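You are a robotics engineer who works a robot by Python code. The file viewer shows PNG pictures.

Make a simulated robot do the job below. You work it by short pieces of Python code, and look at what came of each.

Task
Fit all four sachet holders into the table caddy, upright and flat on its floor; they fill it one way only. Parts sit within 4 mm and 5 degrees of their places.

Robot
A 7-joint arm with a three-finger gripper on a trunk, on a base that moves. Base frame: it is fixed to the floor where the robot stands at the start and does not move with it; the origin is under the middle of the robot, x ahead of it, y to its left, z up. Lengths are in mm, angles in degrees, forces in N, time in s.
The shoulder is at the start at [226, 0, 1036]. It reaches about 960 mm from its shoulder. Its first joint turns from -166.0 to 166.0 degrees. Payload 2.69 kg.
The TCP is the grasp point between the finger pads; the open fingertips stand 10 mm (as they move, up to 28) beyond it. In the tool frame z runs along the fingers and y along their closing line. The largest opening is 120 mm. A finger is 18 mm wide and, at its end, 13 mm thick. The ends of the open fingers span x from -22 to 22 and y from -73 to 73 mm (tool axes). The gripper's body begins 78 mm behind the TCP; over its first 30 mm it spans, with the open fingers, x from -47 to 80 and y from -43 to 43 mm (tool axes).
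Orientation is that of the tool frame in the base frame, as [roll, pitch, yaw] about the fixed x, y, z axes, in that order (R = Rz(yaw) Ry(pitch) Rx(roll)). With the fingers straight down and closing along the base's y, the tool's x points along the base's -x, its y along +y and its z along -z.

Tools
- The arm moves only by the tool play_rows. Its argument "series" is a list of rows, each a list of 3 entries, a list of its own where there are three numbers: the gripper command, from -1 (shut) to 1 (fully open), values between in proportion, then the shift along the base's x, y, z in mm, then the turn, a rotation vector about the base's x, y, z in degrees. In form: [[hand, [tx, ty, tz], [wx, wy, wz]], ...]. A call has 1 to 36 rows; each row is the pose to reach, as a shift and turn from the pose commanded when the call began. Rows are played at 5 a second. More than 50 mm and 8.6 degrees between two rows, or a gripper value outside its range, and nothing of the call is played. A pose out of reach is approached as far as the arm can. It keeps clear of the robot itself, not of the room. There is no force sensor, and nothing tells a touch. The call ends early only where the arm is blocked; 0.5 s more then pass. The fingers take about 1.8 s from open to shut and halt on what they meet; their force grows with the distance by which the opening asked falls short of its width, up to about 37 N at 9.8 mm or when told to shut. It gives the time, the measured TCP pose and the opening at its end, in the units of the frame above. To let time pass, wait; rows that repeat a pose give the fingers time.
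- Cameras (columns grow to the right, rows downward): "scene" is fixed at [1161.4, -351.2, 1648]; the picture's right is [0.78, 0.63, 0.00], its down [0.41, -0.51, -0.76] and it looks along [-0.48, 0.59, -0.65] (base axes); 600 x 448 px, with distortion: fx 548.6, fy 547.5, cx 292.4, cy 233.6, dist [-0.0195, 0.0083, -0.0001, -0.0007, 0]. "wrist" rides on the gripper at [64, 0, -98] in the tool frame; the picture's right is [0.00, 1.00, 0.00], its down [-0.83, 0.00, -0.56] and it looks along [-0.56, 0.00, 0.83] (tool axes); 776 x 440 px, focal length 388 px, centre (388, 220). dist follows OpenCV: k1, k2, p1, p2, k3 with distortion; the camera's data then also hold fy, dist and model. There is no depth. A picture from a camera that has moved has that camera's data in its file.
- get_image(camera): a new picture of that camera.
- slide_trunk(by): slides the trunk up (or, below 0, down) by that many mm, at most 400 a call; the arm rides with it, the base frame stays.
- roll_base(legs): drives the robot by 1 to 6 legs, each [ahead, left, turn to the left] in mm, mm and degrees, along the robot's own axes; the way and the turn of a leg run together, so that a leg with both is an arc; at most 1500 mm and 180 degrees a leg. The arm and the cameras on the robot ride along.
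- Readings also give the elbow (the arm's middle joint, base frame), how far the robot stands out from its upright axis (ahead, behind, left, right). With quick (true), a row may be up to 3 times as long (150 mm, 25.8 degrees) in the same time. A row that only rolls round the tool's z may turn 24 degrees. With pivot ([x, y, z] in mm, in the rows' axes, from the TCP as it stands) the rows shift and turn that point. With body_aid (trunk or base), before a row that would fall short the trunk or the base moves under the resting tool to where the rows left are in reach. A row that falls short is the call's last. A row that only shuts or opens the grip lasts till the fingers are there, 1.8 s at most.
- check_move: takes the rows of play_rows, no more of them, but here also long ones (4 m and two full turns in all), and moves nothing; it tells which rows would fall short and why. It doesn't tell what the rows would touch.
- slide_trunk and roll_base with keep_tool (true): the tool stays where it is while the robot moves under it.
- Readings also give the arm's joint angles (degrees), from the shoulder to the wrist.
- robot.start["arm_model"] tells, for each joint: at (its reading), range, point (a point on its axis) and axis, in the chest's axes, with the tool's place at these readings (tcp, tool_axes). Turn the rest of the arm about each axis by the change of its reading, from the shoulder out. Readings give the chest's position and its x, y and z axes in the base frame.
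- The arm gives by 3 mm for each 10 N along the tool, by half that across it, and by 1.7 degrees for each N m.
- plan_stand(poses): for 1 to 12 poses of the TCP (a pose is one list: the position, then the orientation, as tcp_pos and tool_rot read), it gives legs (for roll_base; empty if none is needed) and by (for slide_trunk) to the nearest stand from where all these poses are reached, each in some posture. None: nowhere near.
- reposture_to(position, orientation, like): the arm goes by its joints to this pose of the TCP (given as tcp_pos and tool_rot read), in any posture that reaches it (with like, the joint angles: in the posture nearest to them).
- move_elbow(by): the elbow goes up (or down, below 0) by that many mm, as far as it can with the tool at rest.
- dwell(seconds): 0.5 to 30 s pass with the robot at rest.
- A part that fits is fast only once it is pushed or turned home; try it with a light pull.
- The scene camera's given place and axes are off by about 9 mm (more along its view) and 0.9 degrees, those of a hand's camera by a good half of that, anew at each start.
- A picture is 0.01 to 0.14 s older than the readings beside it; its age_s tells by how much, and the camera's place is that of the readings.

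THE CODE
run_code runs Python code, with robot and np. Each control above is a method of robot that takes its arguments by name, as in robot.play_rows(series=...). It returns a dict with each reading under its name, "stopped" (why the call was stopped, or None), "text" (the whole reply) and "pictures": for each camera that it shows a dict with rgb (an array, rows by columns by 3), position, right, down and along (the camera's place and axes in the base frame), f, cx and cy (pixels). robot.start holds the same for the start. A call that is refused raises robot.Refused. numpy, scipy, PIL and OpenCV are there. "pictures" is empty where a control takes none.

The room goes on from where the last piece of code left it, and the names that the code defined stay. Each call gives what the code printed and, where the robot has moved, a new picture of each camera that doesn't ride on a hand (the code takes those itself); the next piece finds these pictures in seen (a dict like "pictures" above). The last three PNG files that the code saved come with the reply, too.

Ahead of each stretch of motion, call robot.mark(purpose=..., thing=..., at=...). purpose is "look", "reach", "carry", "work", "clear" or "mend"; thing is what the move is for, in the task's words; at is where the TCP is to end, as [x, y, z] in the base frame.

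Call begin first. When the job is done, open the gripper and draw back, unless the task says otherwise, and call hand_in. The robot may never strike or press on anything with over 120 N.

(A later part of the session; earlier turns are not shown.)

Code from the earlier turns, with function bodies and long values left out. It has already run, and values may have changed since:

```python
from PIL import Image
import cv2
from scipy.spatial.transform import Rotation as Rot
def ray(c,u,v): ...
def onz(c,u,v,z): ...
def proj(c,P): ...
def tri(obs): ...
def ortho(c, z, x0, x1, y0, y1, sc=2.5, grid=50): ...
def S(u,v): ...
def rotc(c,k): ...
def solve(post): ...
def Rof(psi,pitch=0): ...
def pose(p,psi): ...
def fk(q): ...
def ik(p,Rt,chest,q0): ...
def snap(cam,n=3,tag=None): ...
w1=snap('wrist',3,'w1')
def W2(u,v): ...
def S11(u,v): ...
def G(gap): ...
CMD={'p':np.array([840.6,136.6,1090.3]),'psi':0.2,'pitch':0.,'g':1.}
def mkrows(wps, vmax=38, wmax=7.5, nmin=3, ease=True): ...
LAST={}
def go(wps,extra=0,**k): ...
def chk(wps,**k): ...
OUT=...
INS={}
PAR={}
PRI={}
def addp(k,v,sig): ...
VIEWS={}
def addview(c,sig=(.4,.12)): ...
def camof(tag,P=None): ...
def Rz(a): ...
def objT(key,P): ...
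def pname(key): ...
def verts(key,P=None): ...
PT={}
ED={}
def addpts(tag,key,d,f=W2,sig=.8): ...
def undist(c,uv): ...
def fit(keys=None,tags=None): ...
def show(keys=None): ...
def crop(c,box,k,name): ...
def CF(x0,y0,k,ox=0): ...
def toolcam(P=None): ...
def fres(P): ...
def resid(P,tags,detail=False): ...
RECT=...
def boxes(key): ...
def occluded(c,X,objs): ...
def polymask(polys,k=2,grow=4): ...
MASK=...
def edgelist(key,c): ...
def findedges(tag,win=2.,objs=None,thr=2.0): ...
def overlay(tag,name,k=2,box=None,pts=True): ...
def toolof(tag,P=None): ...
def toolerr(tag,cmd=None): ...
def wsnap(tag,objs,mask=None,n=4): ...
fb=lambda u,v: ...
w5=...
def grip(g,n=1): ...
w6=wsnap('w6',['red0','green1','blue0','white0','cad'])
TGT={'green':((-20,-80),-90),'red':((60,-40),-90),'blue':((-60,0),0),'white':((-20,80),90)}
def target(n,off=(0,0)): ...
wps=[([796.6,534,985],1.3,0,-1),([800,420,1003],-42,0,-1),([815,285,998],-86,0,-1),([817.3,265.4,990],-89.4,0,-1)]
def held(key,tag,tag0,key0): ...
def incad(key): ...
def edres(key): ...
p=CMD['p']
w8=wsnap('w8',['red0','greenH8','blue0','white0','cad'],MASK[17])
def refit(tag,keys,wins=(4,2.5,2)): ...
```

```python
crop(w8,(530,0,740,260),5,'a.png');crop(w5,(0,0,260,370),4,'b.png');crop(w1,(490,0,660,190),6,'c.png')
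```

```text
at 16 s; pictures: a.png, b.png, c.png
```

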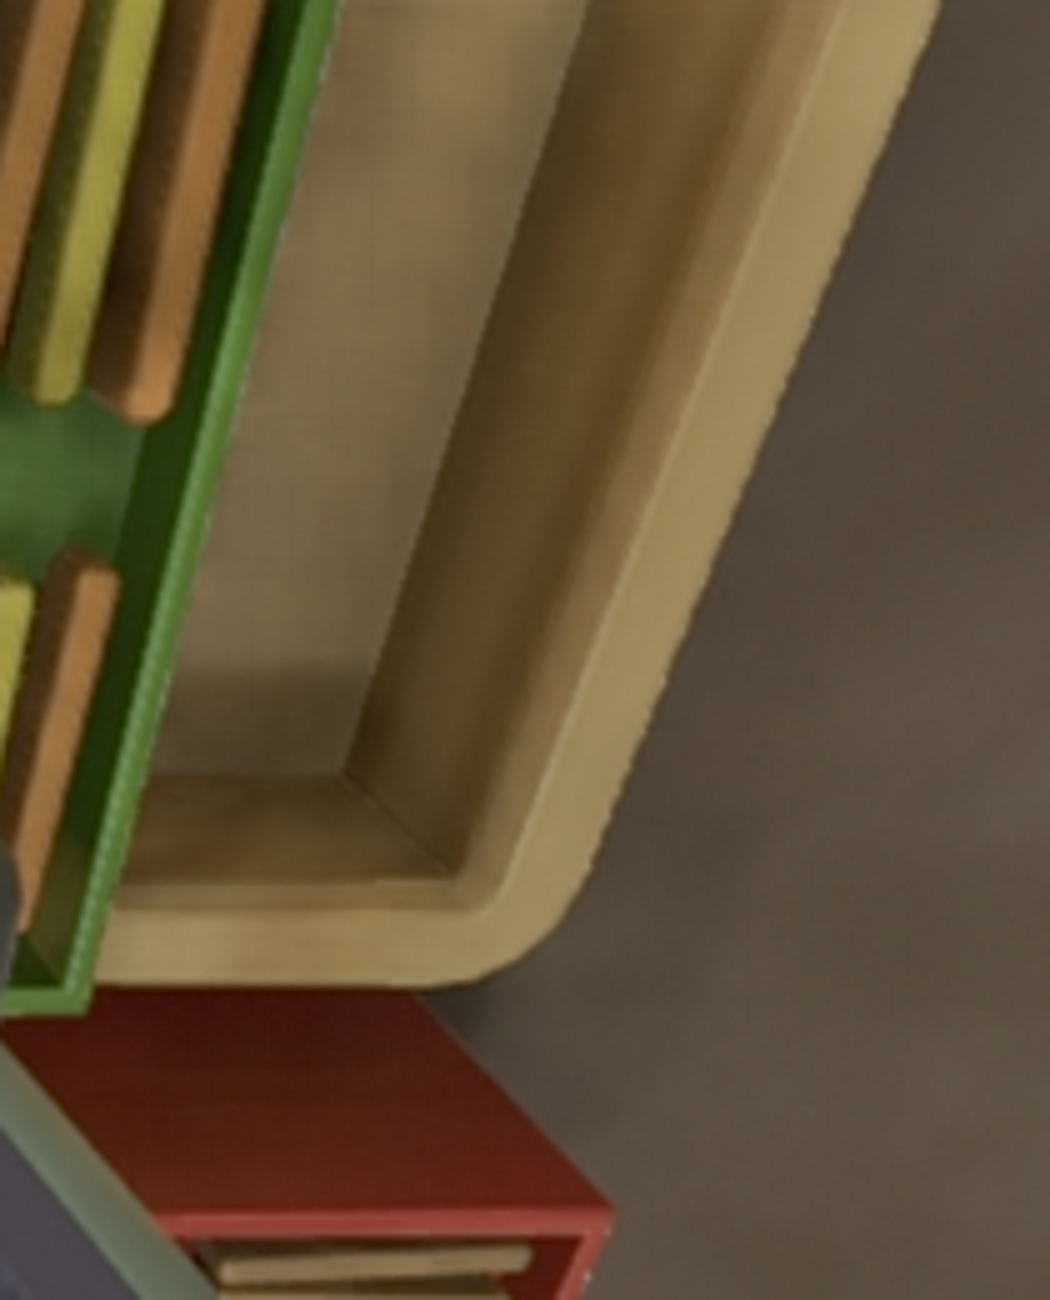

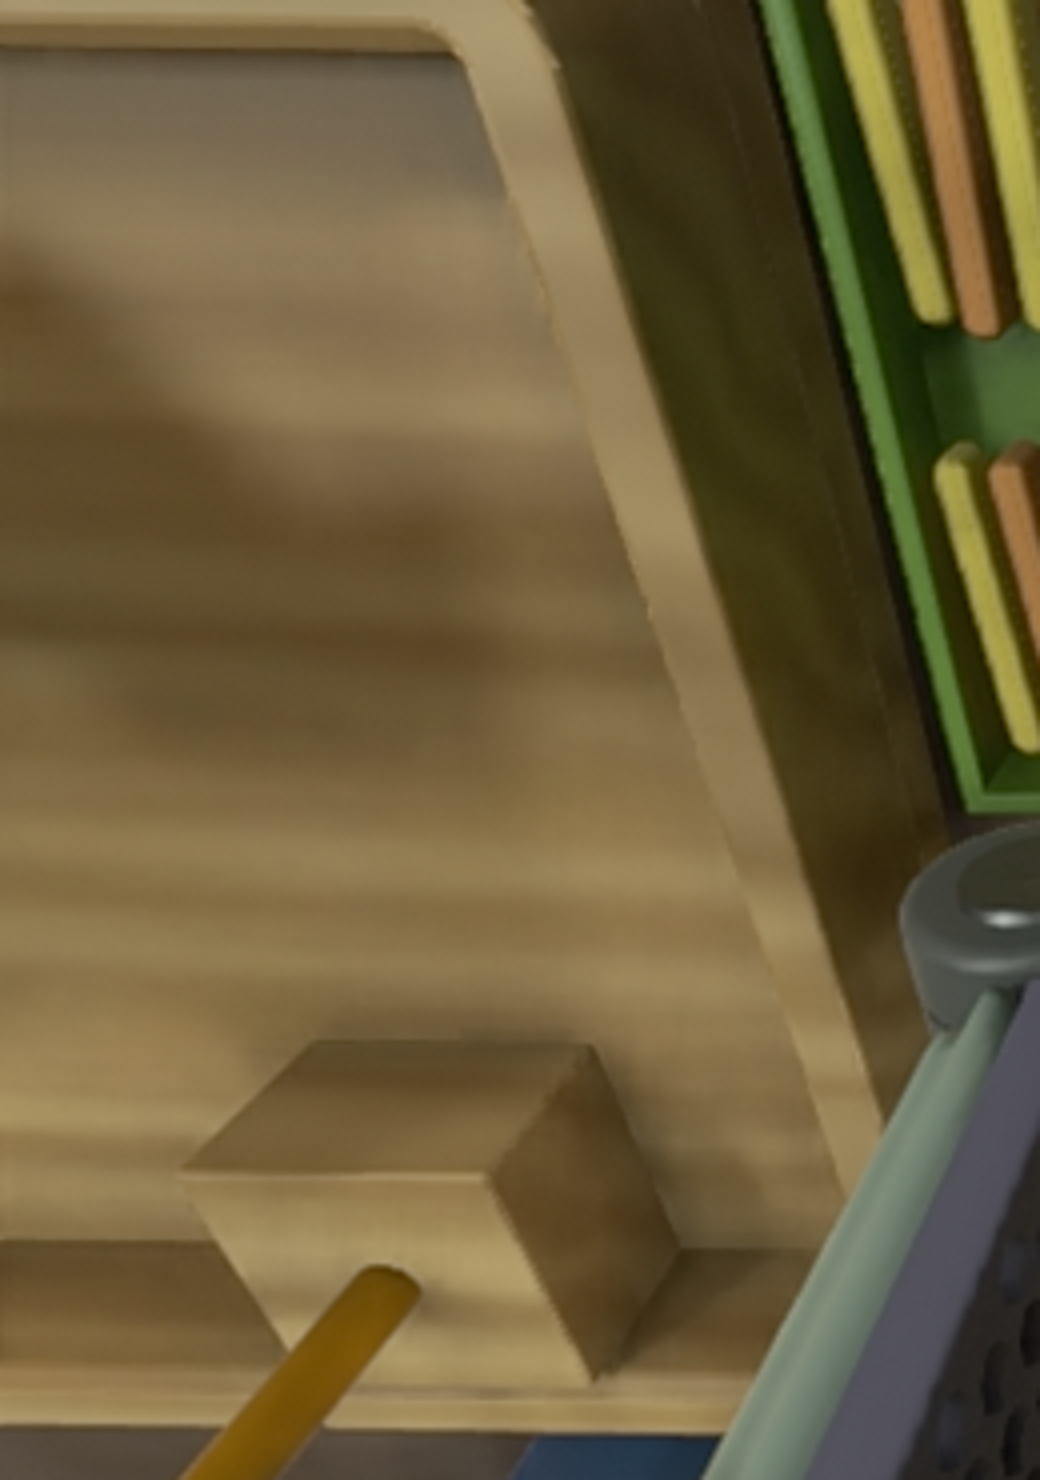

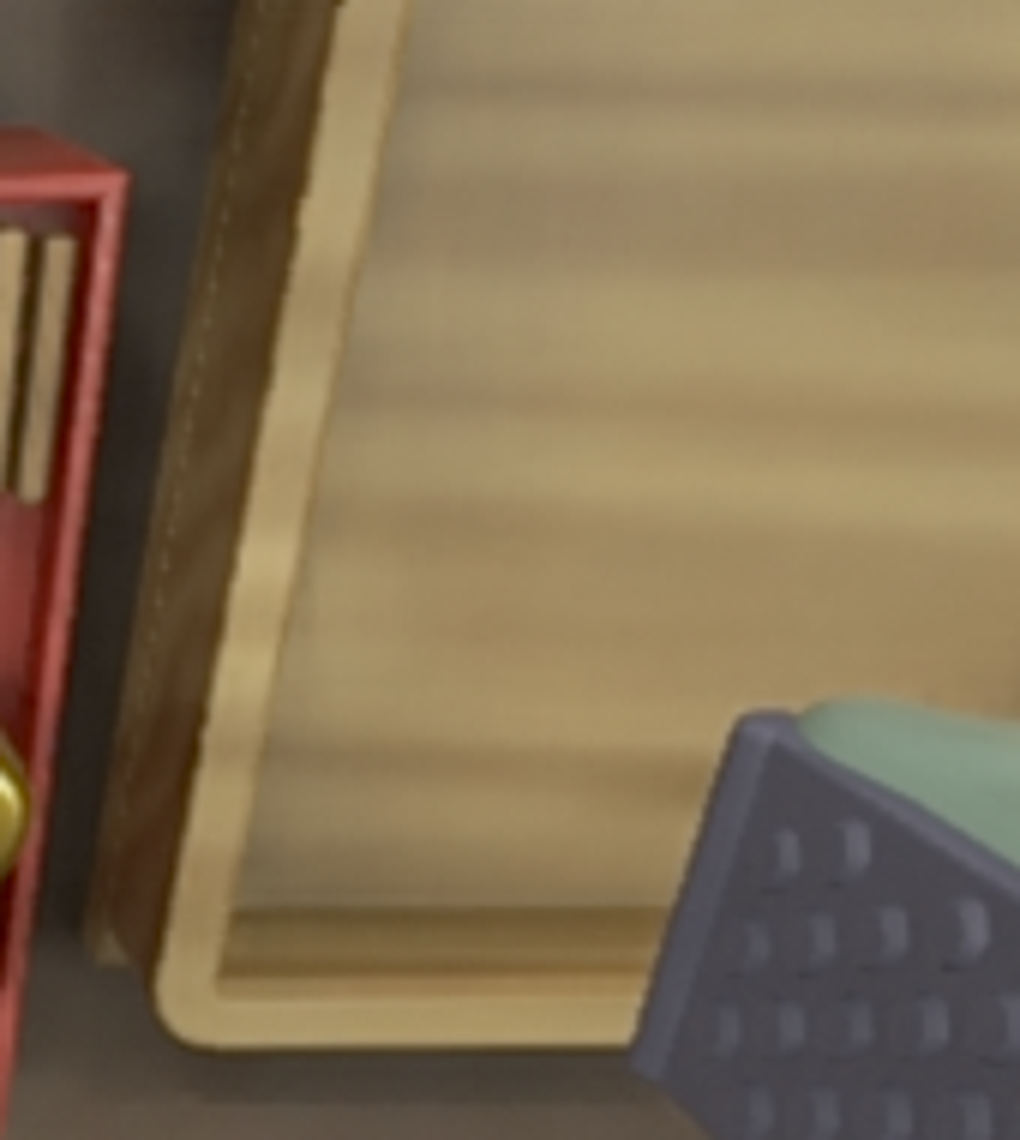

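```python
addp('cm',.8,1);addp('ch',[2,2.5],1.5);PRI['cw'][:]=9;PAR['cw'][:]=9;del PAR['cin']
def cin(P): return 2*P['c'][0]+P['cm'][0],2.5*P['c'][0]+P['cm'][0]
def verts(key,P=None):
    P=P or PAR;n=pname(key);V={}
    if n!='cad':
        o=OUT[n]*P['c'][0]+INS[n]*P['e'][0];h=P['h'][0]
        for i in range(len(o)):
            V['t%d'%i]=[*o[i],h];V['b%d'%i]=[*o[i],0]
        V['k']=[0,0,P['hk'][0]];V['k0']=[0,0,60]
    else:
        ax,ay=cin(P);w=P['cw'][0];c=P['c'][0];b=P['blk'][0];ch,cz=P['ch'];zr=P['zr'][0]
        for i,(sx,sy) in enumerate([(-1,-1),(1,-1),(1,1),(-1,1)]):
            V['i%d'%i]=[sx*(ax+ch),sy*(ay+ch),zr];V['m%d'%i]=[sx*ax,sy*ay,zr-cz];V['f%d'%i]=[sx*ax,sy*ay,P['zf'][0]];V['o%d'%i]=[sx*(ax+w),sy*(ay+w),zr]
            V['p%d'%i]=[1.5*c+sx*b,c+sy*b,P['zb'][0]];V['q%d'%i]=[1.5*c+sx*b,c+sy*b,P['zf'][0]]
    R,t=objT(key,P);A=np.array(list(V.values()),float)@R.T+t
    return dict(zip(V,A))
del PAR['hk0'],PAR['wt']
def boxes(key):
    n=pname(key);c=PAR['c'][0];e=PAR['e'][0];h=PAR['h'][0]
    if n!='cad': return [([a*c+e,b*c+e,0],[a2*c-e,b2*c-e,h]) for a,b,a2,b2 in RECT[n]]+[([-10,-10,57],[10,10,79]),([-3.5,-3.5,h],[3.5,3.5,60])]
    ax,ay=cin(PAR);w=PAR['cw'][0];zr=PAR['zr'][0];b=PAR['blk'][0];ch,cz=PAR['ch'];B=[]
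    for d,z in((0,zr-cz),(ch,zr)): B+=[([-ax-w,-ay-w,0],[-ax-d,ay+w,z]),([ax+d,-ay-w,0],[ax+w,ay+w,z]),([-ax,-ay-w,0],[ax,-ay-d,z]),([-ax,ay+d,0],[ax,ay+w,z])]
    return B+[([60-b,40-b,0],[60+b,40+b,PAR['zb'][0]]),([54,34,35],[66,46,110]),([55,13,100],[65,67,150])]
_el=edgelist
def edgelist(key,c):
    if pname(key)!='cad': return _el(key,c)
    V=verts(key);E=[]
    for i in range(4):
        j=(i+1)%4
        E+=[('i%d'%i,'i%d'%j,2.5),('o%d'%i,'o%d'%j,1.2),('f%d'%i,'f%d'%j,1.2),('p%d'%i,'p%d'%j,2),('q%d'%i,'q%d'%j,1.5),('p%d'%i,'q%d'%i,2)]
        if 'dist' not in c: E.append(('m%d'%i,'m%d'%j,3))
    return V,E
for t in PT: PT[t]=[p for p in PT[t] if not(p[0]=='cad' and p[1][0]=='i')]
for t in ED: ED[t]=[e for e in ED[t] if not(e[0]=='cad' and e[1][0] in 'io')]
def manedge(tag,f,d,key='cad'):
    for k,pts in d.items(): ED[tag].append((key,k[:2],k[2:],np.array([f(*p) for p in pts]),.5))
manedge('w8',CF(530,0,5),{'o0o1':[(250,986),(400,987)],'o1o2':[(938,10),(773,420),(622,800)],'i0i1':[(200,909),(440,908)],'i1i2':[(830,10),(670,410),(520,830)],'m0m1':[(200,882),(400,878)],'f0f1':[(200,775),(320,773)]})
manedge('w5',CF(0,0,4),{'i3i0':[(100,17),(380,19)],'m3m0':[(100,47),(400,52)],'i2i3':[(482,110),(650,610),(830,1150)],'o2o3':[(572,110),(740,660),(870,1080)],'o1o2':[(100,1427),(500,1433)]})
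manedge('w1',CF(490,0,6),{'i1i2':[(260,998),(600,997)],'o1o2':[(260,1049),(600,1046)],'m1m2':[(260,976),(600,974)],'o0o1':[(335,20),(165,940)],'i0i1':[(412,20),(225,930)]})
manedge('w8',W2,{'o3o0':[(372,0),(440,270)]})
ED['w8'].pop()
fit()
for it in range(2):
    for t in VIEWS: findedges(t,2.0)
    ED['s2']=[e for e in ED['s2'] if e[0]!='green1']
    fit()
show(['c','e','h','zt','cad','cm','ch','cw','zr','zf','blk','mount','vw7','vw8','greenH8']);edres('cad');incad('greenH7');incad('greenH8');print(toolerr('w7'),toolerr('w8'));overlay('w8','a.png',2)
```

```text
c [40.05] +- [0.08]
e [0.8] +- [0.03]
h [43.19] +- [0.16]
zt [863.57] +- [0.77]
cad [835.89 344.74   0.77] +- [0.33 0.32 0.09]
cm [0.37] +- [0.11]
ch [1.93 2.81] +- [0.1  0.17]
cw [9.02] +- [0.09]
zr [36.46] +- [0.25]
zf [11.18] +- [0.24]
blk [19.24] +- [0.06]
mount [-0.77  3.36  6.84  0.52 -0.45  0.13] +- [0.17 0.32 0.55 0.08 0.08 0.07]
vw7 [ 0.22 -0.08  0.19  0.06  0.1   0.04] +- [0.31 0.33 0.33 0.08 0.08 0.07]
vw8 [-0.27  0.3  -0.18 -0.12 -0.02 -0.  ] +- [0.32 0.31 0.29 0.08 0.09 0.08]
greenH8 [817.73 263.35 -89.21 877.61  -0.33   0.16] +- [0.32 0.39 0.15 0.77 0.25 0.21]
w1 i0i1 21 0.16 0.43 | w1 o0o1 21 0.18 0.13 | w1 p0p1 3 0.07 0.12 | w1 q0q1 3 -0.3 0.17 | w1 p0q0 4 -0.09 0.32 | w1 m0m1 20 0.9 0.67 | w1 i1i2 8 -0.09 0.19 | w1 o1o2 8 -0.02 0.08 | w1 f1f2 9 -0.21 0.16 | w1 m1m2 8 0.3 0.03 | w1 f2f3 4 0.06 0.08 | w1 p2p3 5 -0.3 0.13 | w1 p3p0 10 0.08 0.08 | w1 q3q0 9 -0.16 0.07 | w1 p3q3 5 -0.28 0.44 | w3 p0p1 6 -0.23 0.08 | w3 p0q0 6 0.43 0.06 | w3 i1i2 12 -0.22 0.16 | w3 o1o2 13 -0.1 0.17 | w3 f1f2 13 -0.26 0.16 | w3 p1p2 4 0.69 0.18 | w3 m1m2 11 0.26 0.27 | w3 i2i3 13 -0.48 0.81 | w3 o2o3 12 -0.02 0.2 | w3 p2p3 2 -0.52 0.27 | w3 q2q3 5 -0.44 0.05 | w3 m2m3 12 0.74 0.59 | w3 p3p0 13 0.4 0.18 | w3 q3q0 11 0.08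 0.19 | w3 p3q3 4 0.36 1.04 | w4 p0p1 6 0.1 0.13 | w4 p0q0 10 0.09 0.09 | w4 i1i2 9 0.19 0.87 | w4 o1o2 10 0.09 0.13 | w4 f1f2 7 -0.45 0.16 | w4 p1p2 11 1.1 0.16 | w4 m1m2 6 0.04 0.39 | w4 i2i3 19 -0.0 0.48 | w4 o2o3 15 0.19 0.4 | w4 p2p3 14 -0.21 0.55 | w4 q2q3 13 -0.56 0.12 | w4 p2q2 7 0.51 0.1 | w4 m2m3 18 0.39 0.3 | w4 p3p0 17 0.84 0.25 | w4 q3q0 11 -0.09 0.45 | w4 p3q3 8 -0.62 0.31 | w5 p0p1 7 -0.14 0.13 | w5 p0q0 9 0.69 0.08 | w5 i1i2 10 -0.08 0.61 | w5 o1o2 9 0.24 0.23 | w5 f1f2 7 -0.4 0.11 | w5 p1p2 9 0.93 0.27 | w5 m1m2 6 0.37 0.48 | w5 i2i3 18 0.22 0.43 | w5 o2o3 20 -0.1 0.48 | w5 p2p3 11 0.03 0.38 | w5 q2q3 9 -0.34 0.15 | w5 p2q2 7 0.74 0.14 | w5 m2m3 18 0.46 0.25 | w5 i3i0 5 0.05 0.13 | w5 p3p0 15 0.37 0.38 | w5 q3q0 14 0.2 0.19 | w5 p3q3 8 0.06 0.43 | w5 m3m0 5 0.26 0.21 | w7 i0i1 3 -0.19 0.07 | w7 o0o1 3 -0.15 0.15 | w7 m0m1 2 0.08 0.4 | w7 i1i2 10 0.25 0.09 | w7 o1o2 10 -0.06 0.17 | w7 f1f2 9 -0.1 0.19 | w7 m1m2 10 0.88 0.61 | w8 i0i1 6 -0.58 0.31 | w8 o0o1 6 -0.07 0.05 | w8 f0f1 4 0.1 0.09 | w8 m0m1 6 0.65 0.42 | w8 i1i2 10 0.52 0.47 | w8 o1o2 10 -0.05 0.2 | w8 f1f2 10 -0.03 0.08 | w8 m1m2 10 -0.09 0.65 | w8 o3o0 10 -0.0 0.12 | 
greenH7 knob base off [1.89 0.79] above floor 37.17 rot [ 0.15 -0.02  0.13]
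 nominal [[-79.0, -21.0], [-79.0, -99.0], [39.0, -99.0], [39.0, -21.0], [1.0, -21.0], [1.0, -61.0], [-41.0, -61.0], [-41.0, -21.0]]
 bottom off [[1.8, 0.7, 37.3], [1.9, 0.7, 37.1], [1.9, 0.9, 37.1], [1.8, 0.9, 37.3], [1.8, 0.8, 37.3], [1.8, 0.8, 37.2], [1.8, 0.7, 37.2], [1.8, 0.7, 37.3]]
 top off [[1.7, 0.5], [1.9, 0.5], [1.9, 0.8], [1.7, 0.8], [1.7, 0.7], [1.8, 0.7], [1.8, 0.6], [1.7, 0.6]]
greenH8 knob base off [ 0.78 -1.04] above floor 2.86 rot [-0.32  0.16  0.02]
 nominal [[-79.0, -21.0], [-79.0, -99.0], [39.0, -99.0], [39.0, -21.0], [1.0, -21.0], [1.0, -61.0], [-41.0, -61.0], [-41.0, -21.0]]
 bottom off [[0.8, -1.1, 2.7], [0.8, -1.1, 3.1], [0.8, -1.0, 2.8], [0.8, -1.0, 2.4], [0.8, -1.0, 2.5], [0.8, -1.0, 2.7], [0.8, -1.0, 2.8], [0.8, -1.0, 2.6]]
 top off [[0.9, -0.8], [0.9, -0.8], [0.9, -0.8], [0.9, -0.8], [0.9, -0.8], [0.9, -0.8], [0.9, -0.8], [0.9, -0.8]]
(array([1.41, 0.12, 0.46]), array([0.03, 0.24, 0.22])) (array([ 1.99, -0.31,  0.14]), array([-0.21,  0.28,  0.25]))
at 16 s; pictures: a.png
```

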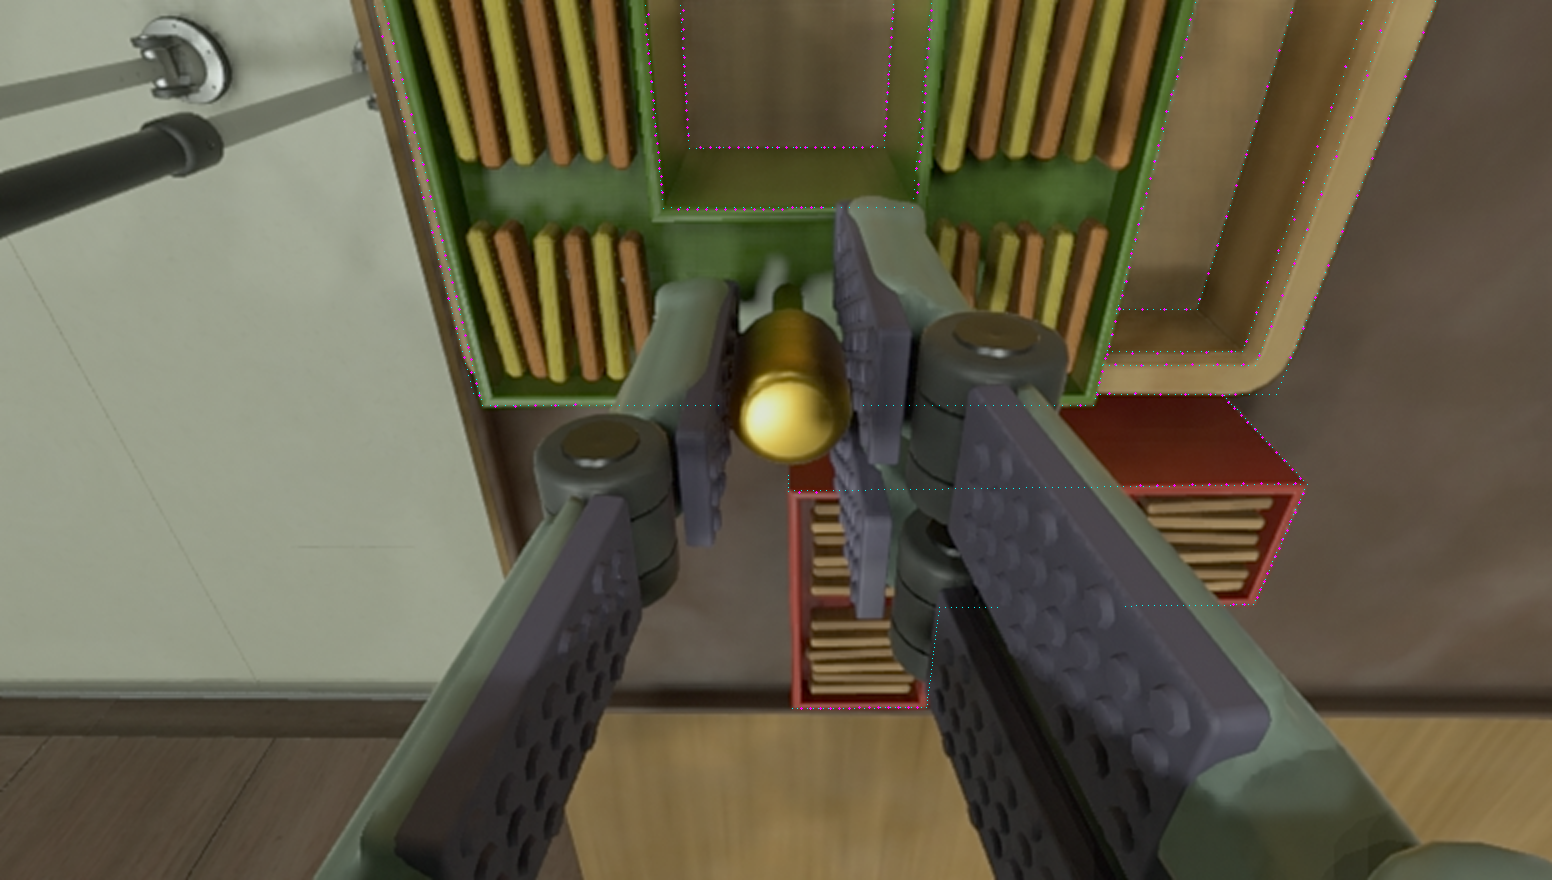

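```python
p=CMD['p'].copy()
r=go([(p+[-1.1,.3,-3.3],-89.4,0,-1)],nmin=2)
w9=wsnap('w9',['red0','greenH9','blue0','white0','cad'],MASK[17]);held('greenH9','w9','w8','greenH8')
refit('w9',['greenH9']);incad('greenH9');print(toolerr('w9'))
```

```text
2 rows; stopped: None tcp [814.3, 264.5, 954.4] err [-0.4 -0.3  1.7] [-0.2 -0.1  0. ] gap 16.7 q [75.5, 108.8, -73.6, 124.1, -65.3, 92.4, -38.5] elbow [567.9, 0.0, 1163.7]
greenH9 knob base off [-0.4  -1.02] above floor 0.45 rot [-0.02 -0.08  0.11]
 nominal [[-79.0, -21.0], [-79.0, -99.0], [39.0, -99.0], [39.0, -21.0], [1.0, -21.0], [1.0, -61.0], [-41.0, -61.0], [-41.0, -21.0]]
 bottom off [[-0.5, -1.1, 0.3], [-0.4, -1.1, 0.4], [-0.4, -0.9, 0.5], [-0.5, -0.9, 0.5], [-0.5, -1.0, 0.4], [-0.4, -1.0, 0.5], [-0.4, -1.1, 0.4], [-0.5, -1.1, 0.4]]
 top off [[-0.6, -1.1], [-0.4, -1.1], [-0.4, -0.9], [-0.6, -0.9], [-0.6, -1.0], [-0.5, -1.0], [-0.5, -1.0], [-0.6, -1.0]]
(array([ 1.54, -0.79,  1.13]), array([-0.16,  0.02,  0.3 ]))
at 17 s; pictures: scene
```

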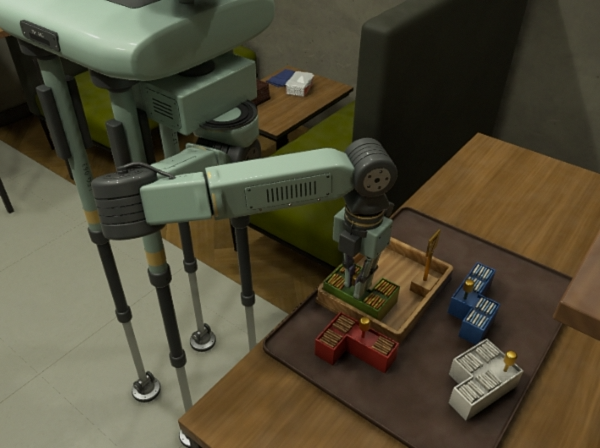

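```python
p=CMD['p'].copy()
robot.mark(purpose='clear',thing='green sachet holder',at=[815,265,1000])
grip(G(36))
robot.mark(purpose='reach',thing='blue sachet holder',at=[975.5,389.3,943])
r=go([(p+[0,0,38],-89.4,0,G(36)),([930,285,1005],-89,0,G(36)),([972,350,995],-88.3,0,G(36)),([975,389.5,980],-88.3,0,G(36))],vmax=36)
g=PAR['greenH9'];addp('green_in',g[:3],[3,3,3])
w10=wsnap('w10',['red0','green_in','blue0','white0','cad'],MASK[36]);overlay('w10','a.png',2)
```

```text
gap 35.6 [815.9, 265.2, 952.7] 17.7 None
10 rows; stopped: None tcp [974.5, 388.9, 980.8] err [-0.5 -0.6  0.8] [-0.3  -0.01 -0.2 ] gap 35.6 q [40.4, 111.8, -84.5, 89.9, -68.3, 95.3, -39.7] elbow [726.9, 131.7, 1171.2]
at 20 s; pictures: scene, a.png
```

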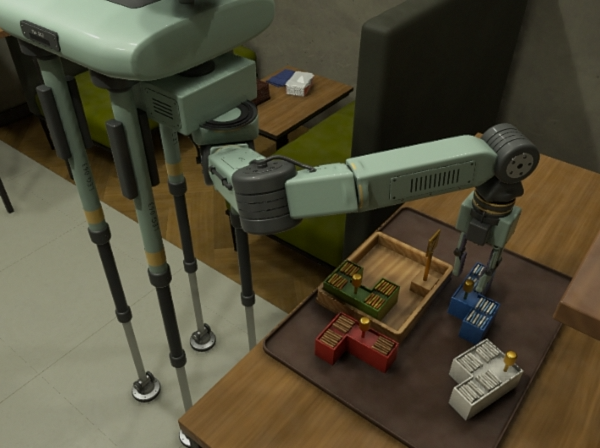

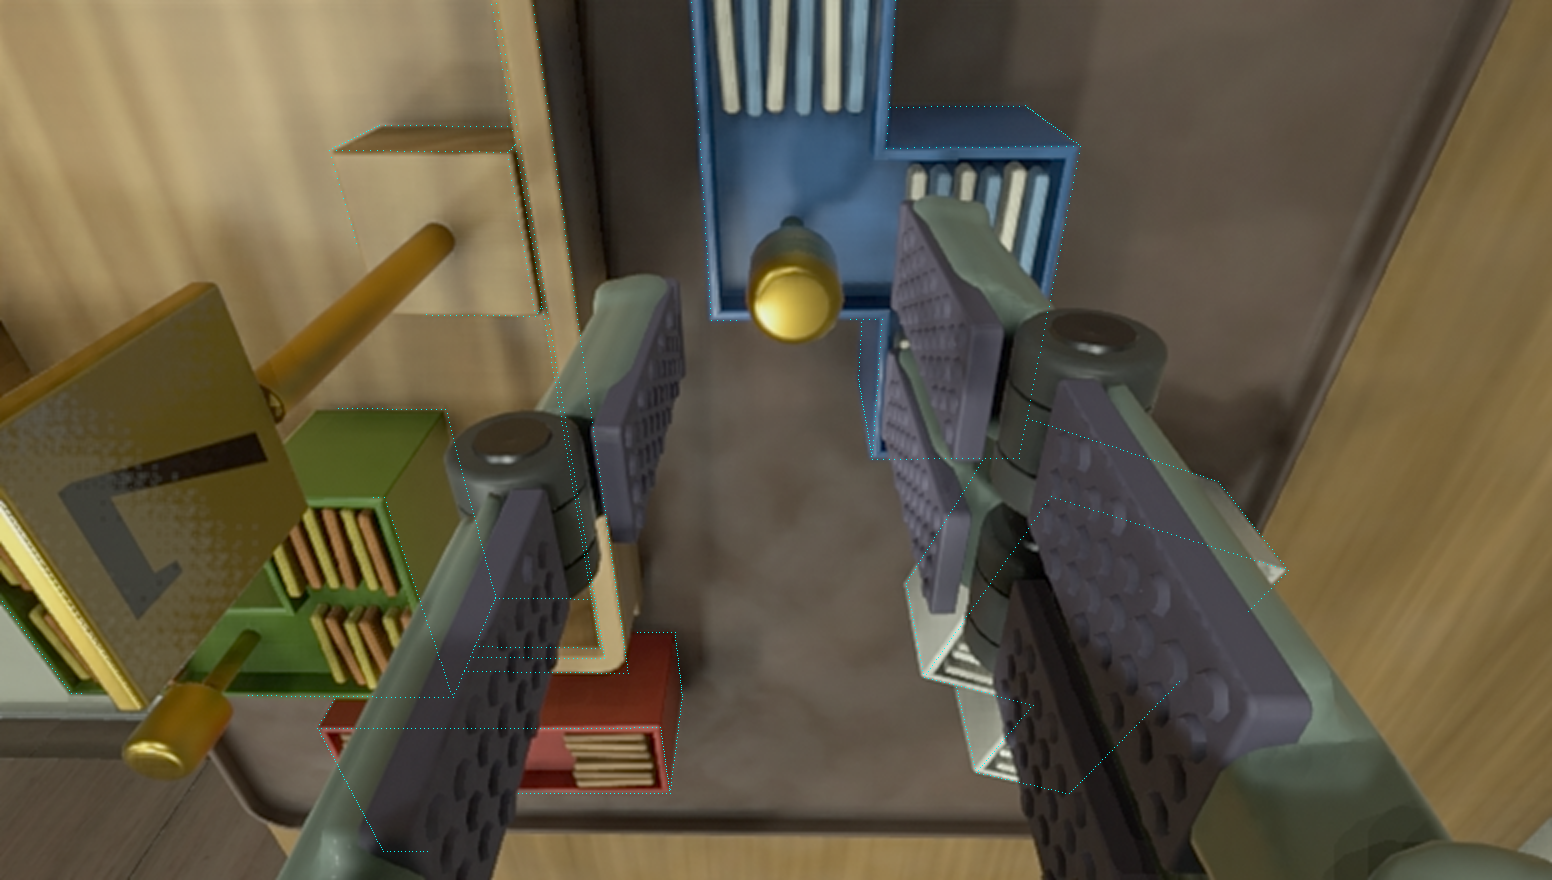

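```python
refit('w10',['blue0','green_in'],(3,2))
def gfit(keys): 
    return fit([k for k in keys if k in PAR])
gfit(['vw10','blue0','green_in','white0','red0']);show(['blue0','green_in','vw10']);print(toolerr('w10'))
def knobtool(tag,key):
    p,R=toolof(tag);k=verts(key)['k'];print('knob in tool',((k-p)@R).round(2),'world diff',(k-p).round(2));return k-p
d=knobtool('w10','blue0')
tg=CMD['p']+[d[0],d[1],0];tg[2]=943.3;print(tg)
r=go([(tg,-88.3,0,G(36))],vmax=20)
w11=wsnap('w11',['red0','green_in','blue0','white0','cad'],MASK[36]);refit('w11',[],(5,3,2));overlay('w11','a.png',2);knobtool('w11','blue0');print(toolerr('w11'))
```

```text
blue0 [976.86 389.71   1.98] +- [0.07 0.05 0.05]
green_in [814.29 263.63 -90.12] +- [0.23 0.21 0.23]
vw10 [ 0.28 -0.05 -0.87 -0.05 -0.02 -0.1 ] +- [0.16 0.19 0.11 0.04 0.04 0.03]
(array([0.34, 0.42, 0.78]), array([-0.26,  0.12,  0.07]))
knob in tool [-0.08  1.6  38.92] world diff [  1.52  -0.21 -38.92]
[976.52116047 389.28737884 943.3       ]
3 rows; stopped: None tcp [978.0, 390.2, 942.6] err [ 1.5  0.9 -0.7] [-0.2  -0.01 -0.2 ] gap 35.6 q [40.6, 109.1, -87.0, 92.1, -70.9, 92.3, -38.9] elbow [733.4, 125.2, 1153.4]
knob in tool [ 0.05 -0.66  1.55] world diff [-0.66  0.02 -1.55]
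(array([1.  , 0.4 , 0.11]), array([-0.19,  0.05,  0.06]))
at 21 s; pictures: scene, a.png
```

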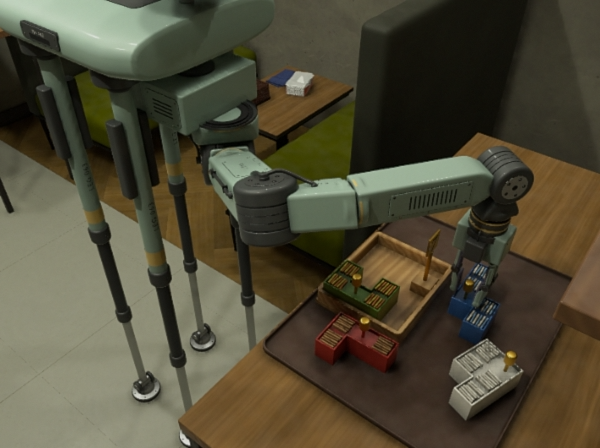

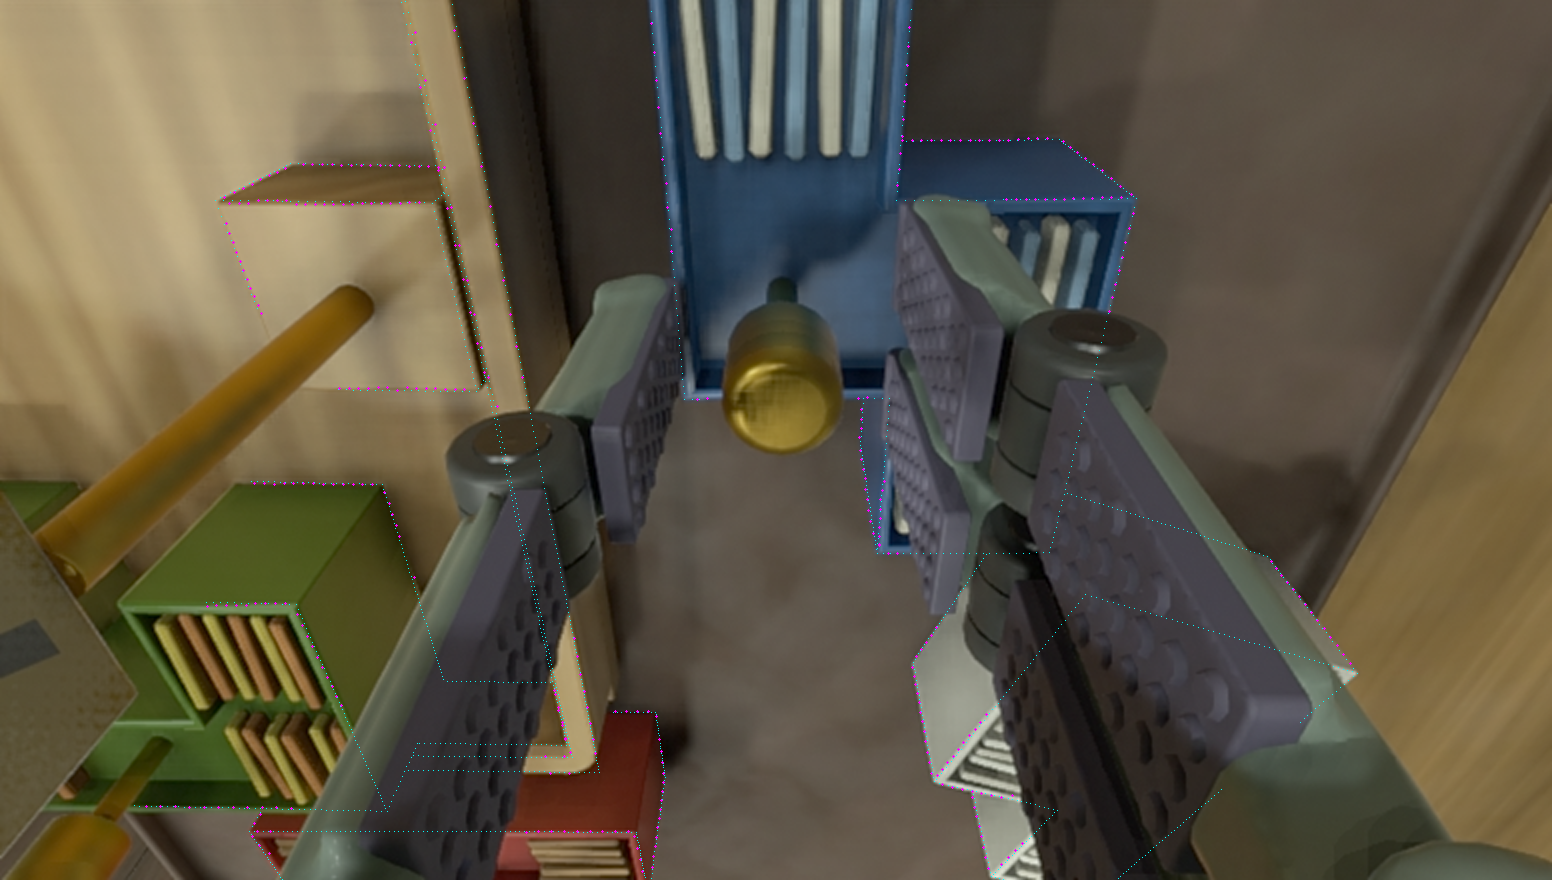

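```python
grip(-1)
w12=wsnap('w12',['red0','green_in','blue1','white0','cad'],MASK[17]);b=PAR['blue0'];addp('blue1',[b[0],b[1],b[2],PAR['zt'][0],0,0],[3,3,3,1,.5,.5])
refit('w12',['blue1'],(5,3,2));show(['blue1']);knobtool('w12','blue1')
assert 14<LAST['finger_gap']<19
print(target('blue'));p=CMD['p'].copy()
robot.mark(purpose='carry',thing='blue sachet holder',at=[775.9,343.9,954.5])
wps=[(p+[0,2,40],-88.3,0,-1),([965,468,1003],-88.5,0,-1),([895,502,1006],-89,0,-1),([812,488,1006],-89.3,0,-1),([780,415,1006],-89.5,0,-1),([775.2,345,1006],-89.5,0,-1)]
chk(wps);r=go(wps,vmax=34)
w13=wsnap('w13',['red0','green_in','blueH13','white0','cad'],MASK[17]);held('blueH13','w13','w12','blue1');overlay('w13','a.png',2)
```

```text
gap 17.2 [978.0, 390.1, 942.6] 22.3 None
blue1 [977.64 390.14   2.33 864.1    0.19   0.15] +- [0.21 0.21 0.19 0.3  0.24 0.32]
knob in tool [0.11 0.28 1.11] world diff [ 0.28  0.12 -1.11]
(array([775.89825362, 343.93678388]), np.float64(0.7681887153859159))
13 every row is in reach
14 rows; stopped: None tcp [778.6, 344.6, 1005.6] err [ 3.4 -0.4 -0.4] [ 0.1 -0.1 -0. ] gap 17.2 q [63.3, 104.9, -61.3, 126.6, -60.4, 102.6, -19.7] elbow [630.9, 24.8, 1145.8]
at 26 s; pictures: scene, a.png
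```

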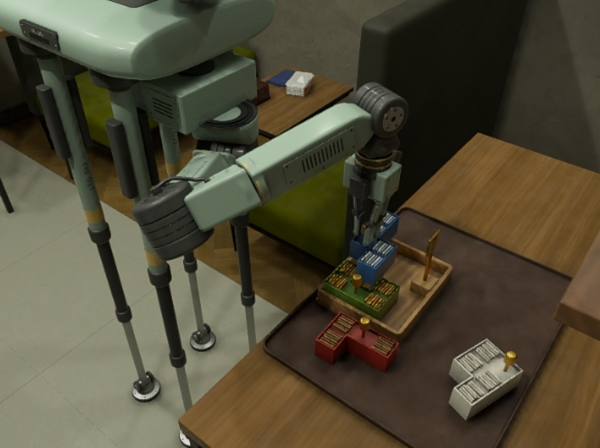

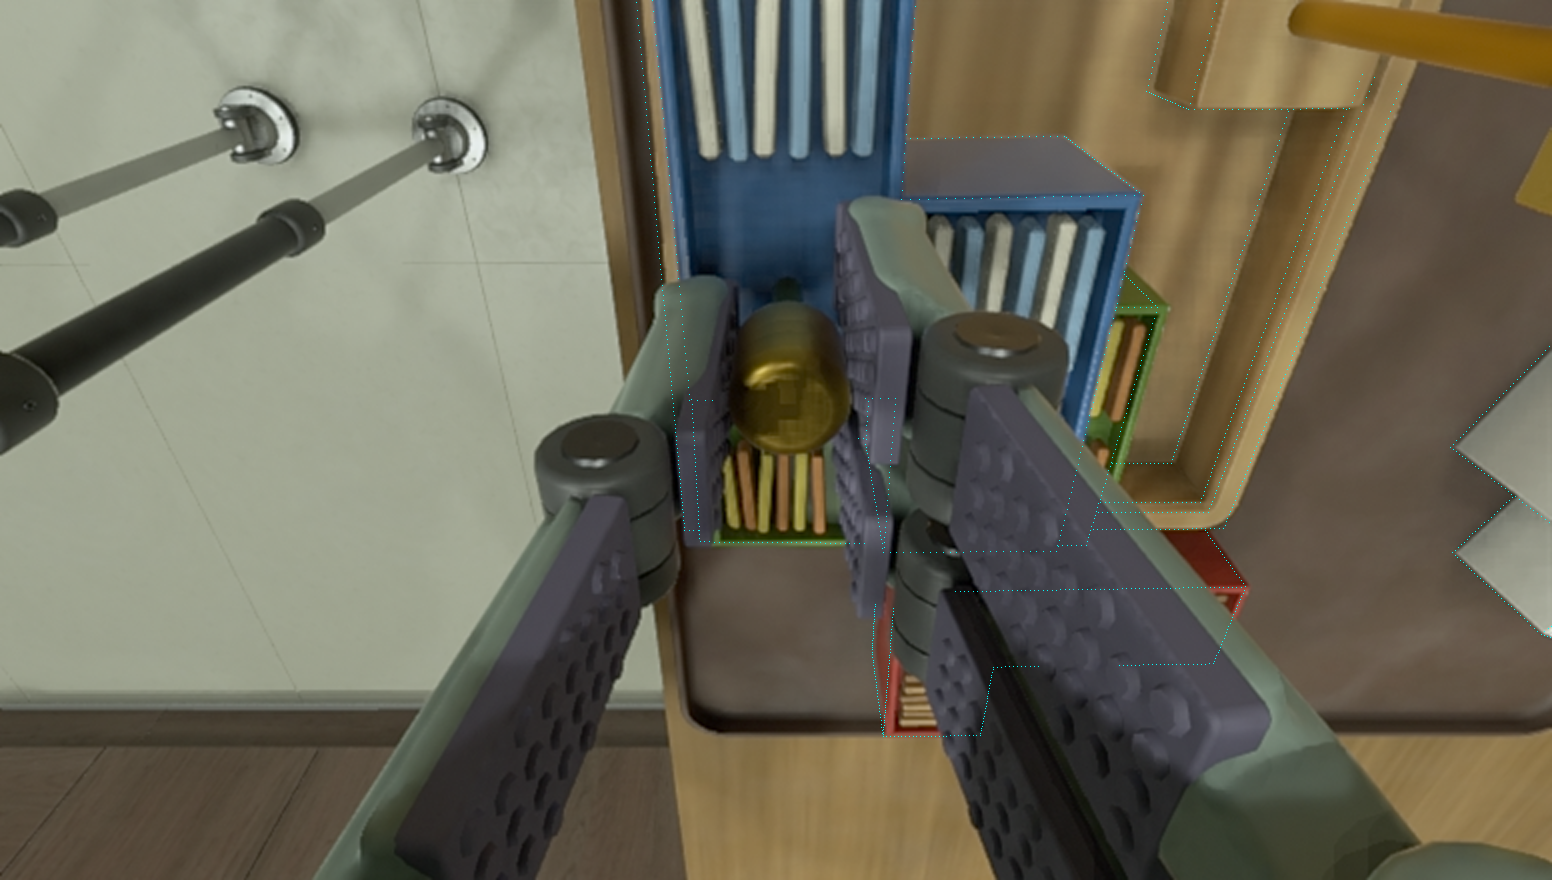

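```python
PAR['green_in']=PAR['greenH9'][:3].copy()
s3=snap('scene',5,'s3');s3['objs']=['red0','green_in','blueH13','white0','cad'];addview(s3)
m=np.zeros((448,600),np.uint8);cv2.fillPoly(m,[np.array([(0,0),(420,0),(410,200),(392,232),(378,252),(350,245),(330,215),(0,448)])],1);s3['mask']=m>0
refit('w13',['blueH13','green_in'],(5,3,2))
for it in range(2):
    for t in('w10','w11','w12','w13','s3'): findedges(t,2.)
    fit()
show(['c','e','h','zt','cad','cm','ch','cw','zr','zf','blk','mount','smount','green_in','blueH13','vw13']);incad('green_in');incad('blueH13');print(toolerr('w13'))
overlay('w13','a.png',3,(280,0,740,320));overlay('s3','b.png',8,(305,200,465,345))
```

```text
c [40.02] +- [0.05]
e [0.8] +- [0.02]
h [43.41] +- [0.09]
zt [863.39] +- [0.53]
cad [835.66 344.7    0.69] +- [0.19 0.24 0.07]
cm [0.37] +- [0.07]
ch [1.9  2.84] +- [0.08 0.13]
cw [8.96] +- [0.06]
zr [36.81] +- [0.12]
zf [11.34] +- [0.1]
blk [19.12] +- [0.04]
mount [-0.52  3.38  6.72  0.53 -0.56  0.13] +- [0.14 0.27 0.47 0.05 0.06 0.05]
smount [ 0.64 -1.63 -4.34  0.09 -0.02  0.05] +- [2.04 1.94 1.68 0.1  0.11 0.09]
green_in [814.85 264.47 -88.91] +- [0.24 0.3  0.15]
blueH13 [778.72 344.06   1.48 925.93   0.25   0.18] +- [0.32 0.32 0.18 0.6  0.25 0.39]
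vw13 [-0.24 -0.26 -0.12 -0.22 -0.23 -0.17] +- [0.25 0.28 0.23 0.06 0.06 0.05]
green_in knob base off [-1.76  0.05] above floor 0.0 rot [0.  0.  0.4]
 nominal [[-79.0, -21.0], [-79.0, -99.0], [39.0, -99.0], [39.0, -21.0], [1.0, -21.0], [1.0, -61.0], [-41.0, -61.0], [-41.0, -21.0]]
 bottom off [[-2.2, -0.4, 0.0], [-1.6, -0.4, 0.0], [-1.6, 0.5, 0.0], [-2.2, 0.5, 0.0], [-2.2, 0.2, 0.0], [-1.9, 0.2, 0.0], [-1.9, -0.1, 0.0], [-2.2, -0.1, 0.0]]
 top off [[-2.2, -0.4], [-1.6, -0.4], [-1.6, 0.5], [-2.2, 0.5], [-2.2, 0.2], [-1.9, 0.2], [-1.9, -0.1], [-2.2, -0.1]]
blueH13 knob base off [3.08 0.04] above floor 51.19 rot [0.26 0.17 0.78]
 nominal [[-79.0, -19.0], [-39.0, -19.0], [-39.0, -59.0], [-1.0, -59.0], [-1.0, 19.0], [-41.0, 19.0], [-41.0, 99.0], [-79.0, 99.0]]
 bottom off [[3.3, -0.2, 51.2], [3.3, 0.3, 51.0], [3.9, 0.3, 50.9], [3.9, 0.9, 50.7], [2.8, 0.8, 51.1], [2.8, 0.3, 51.2], [1.7, 0.3, 51.6], [1.7, -0.2, 51.7]]
 top off [[3.5, -0.4], [3.5, 0.1], [4.0, 0.1], [4.0, 0.7], [2.9, 0.7], [2.9, 0.1], [1.9, 0.1], [1.9, -0.4]]
(array([ 3.5 , -1.34, -0.51]), array([-0.14,  0.15,  0.28]))
at 26 s; pictures: a.png, b.png
```

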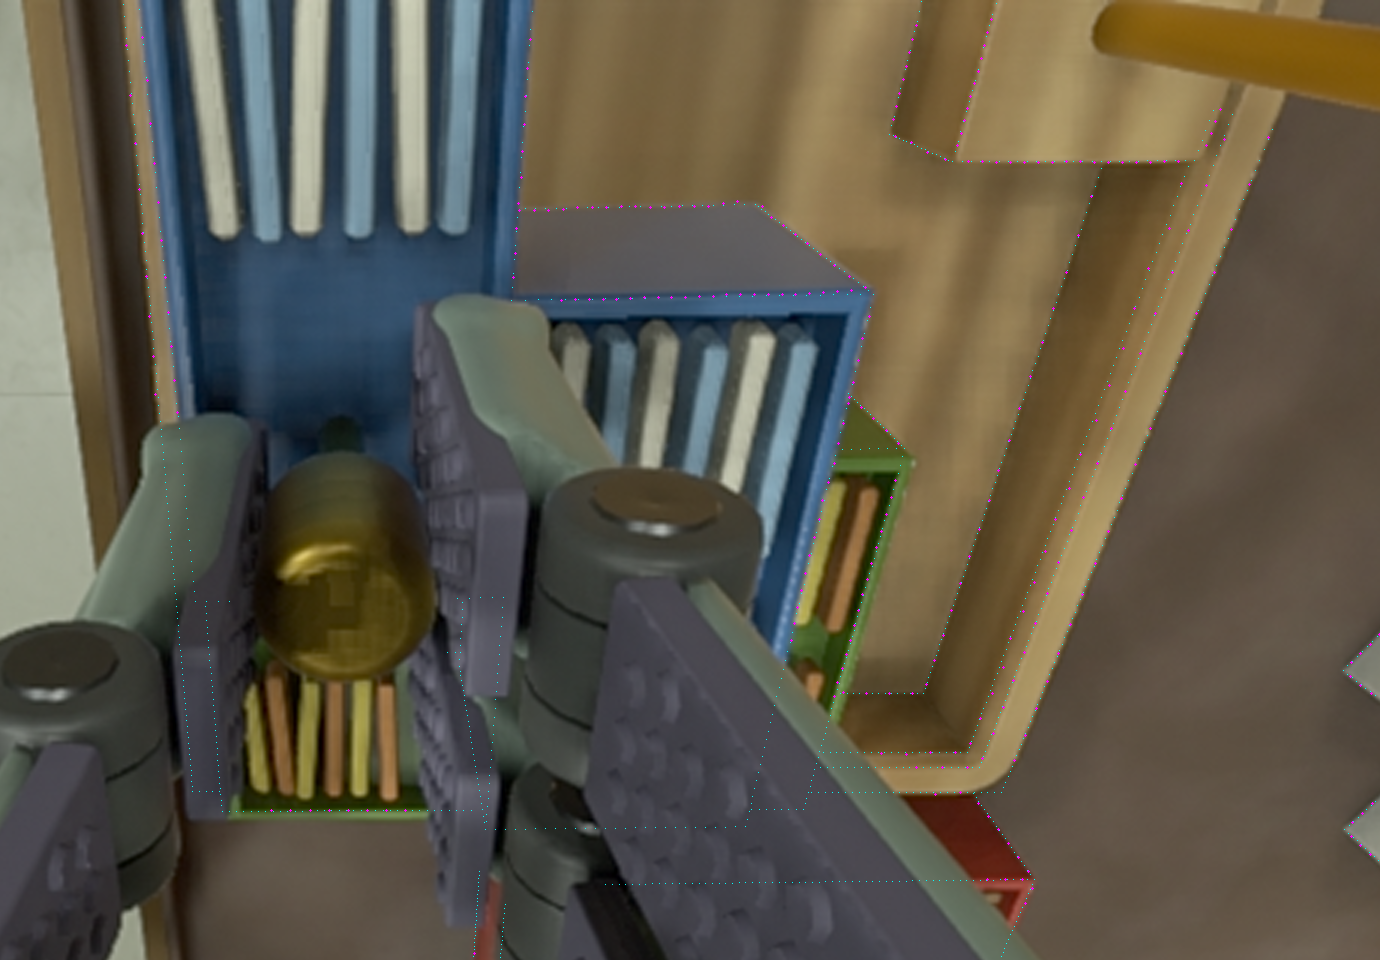

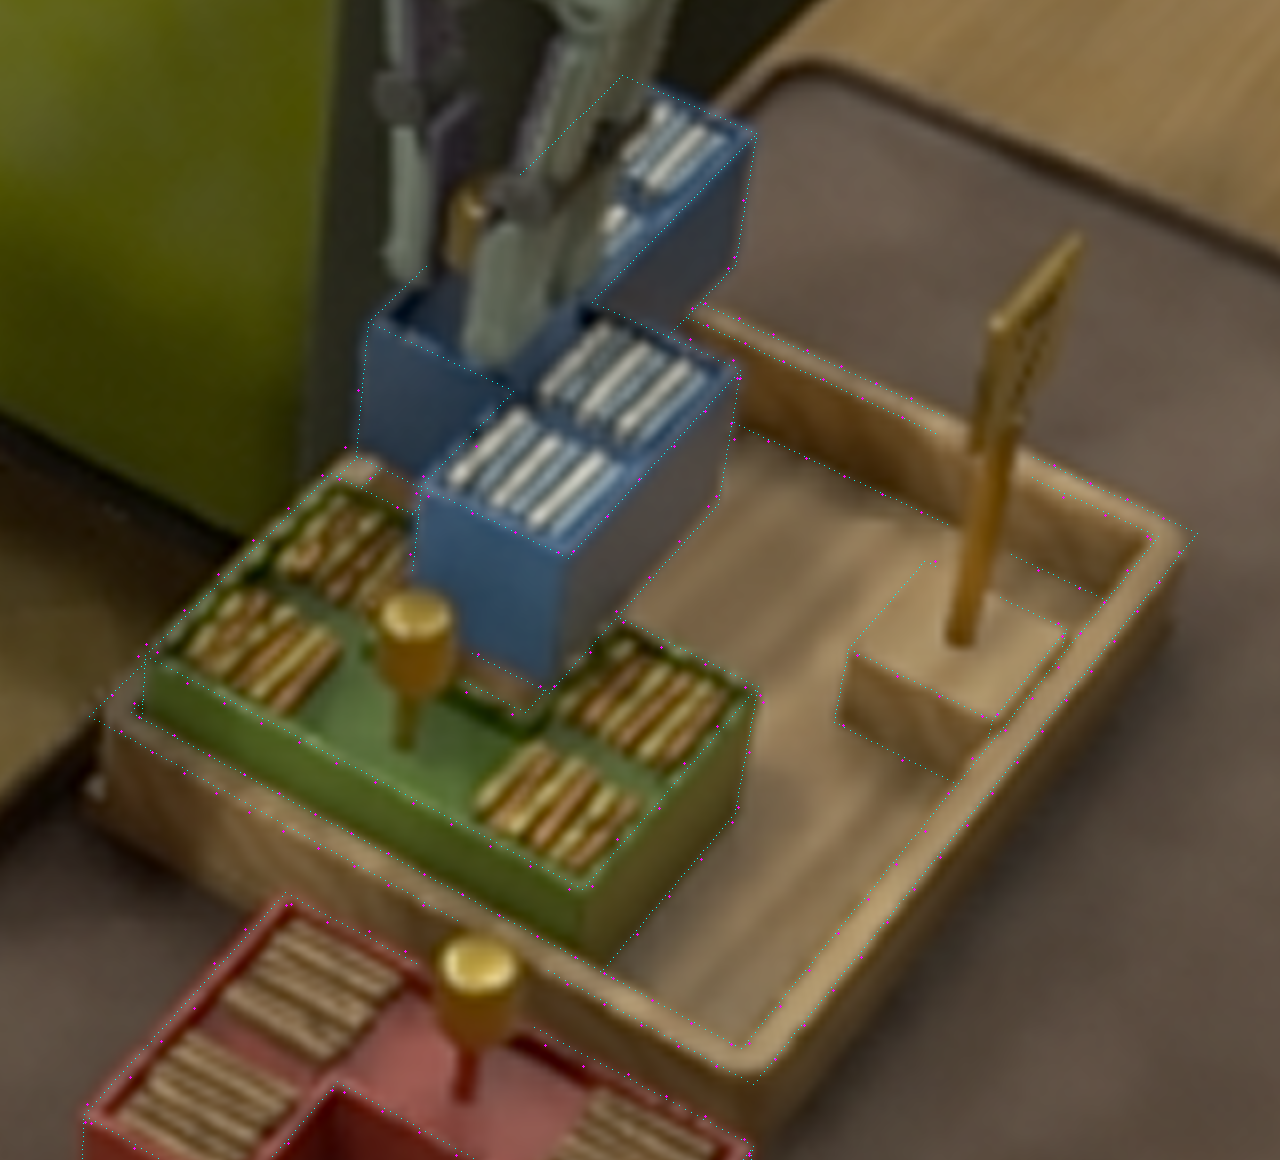

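```python
def gcrop(c,box,k,name,gam=.6):
    im=Image.fromarray((np.clip(c['rgbf']/255,0,1)**gam*255).astype(np.uint8)).crop(box);im=im.resize((im.width*k,im.height*k),Image.BICUBIC);im.save(name)
gcrop(w13,(340,120,600,290),6,'a.png');gcrop(w11,(0,225,230,425),6,'b.png');gcrop(w10,(0,190,250,365),6,'c.png')
```

```text
at 26 s; pictures: a.png, b.png, c.png
```

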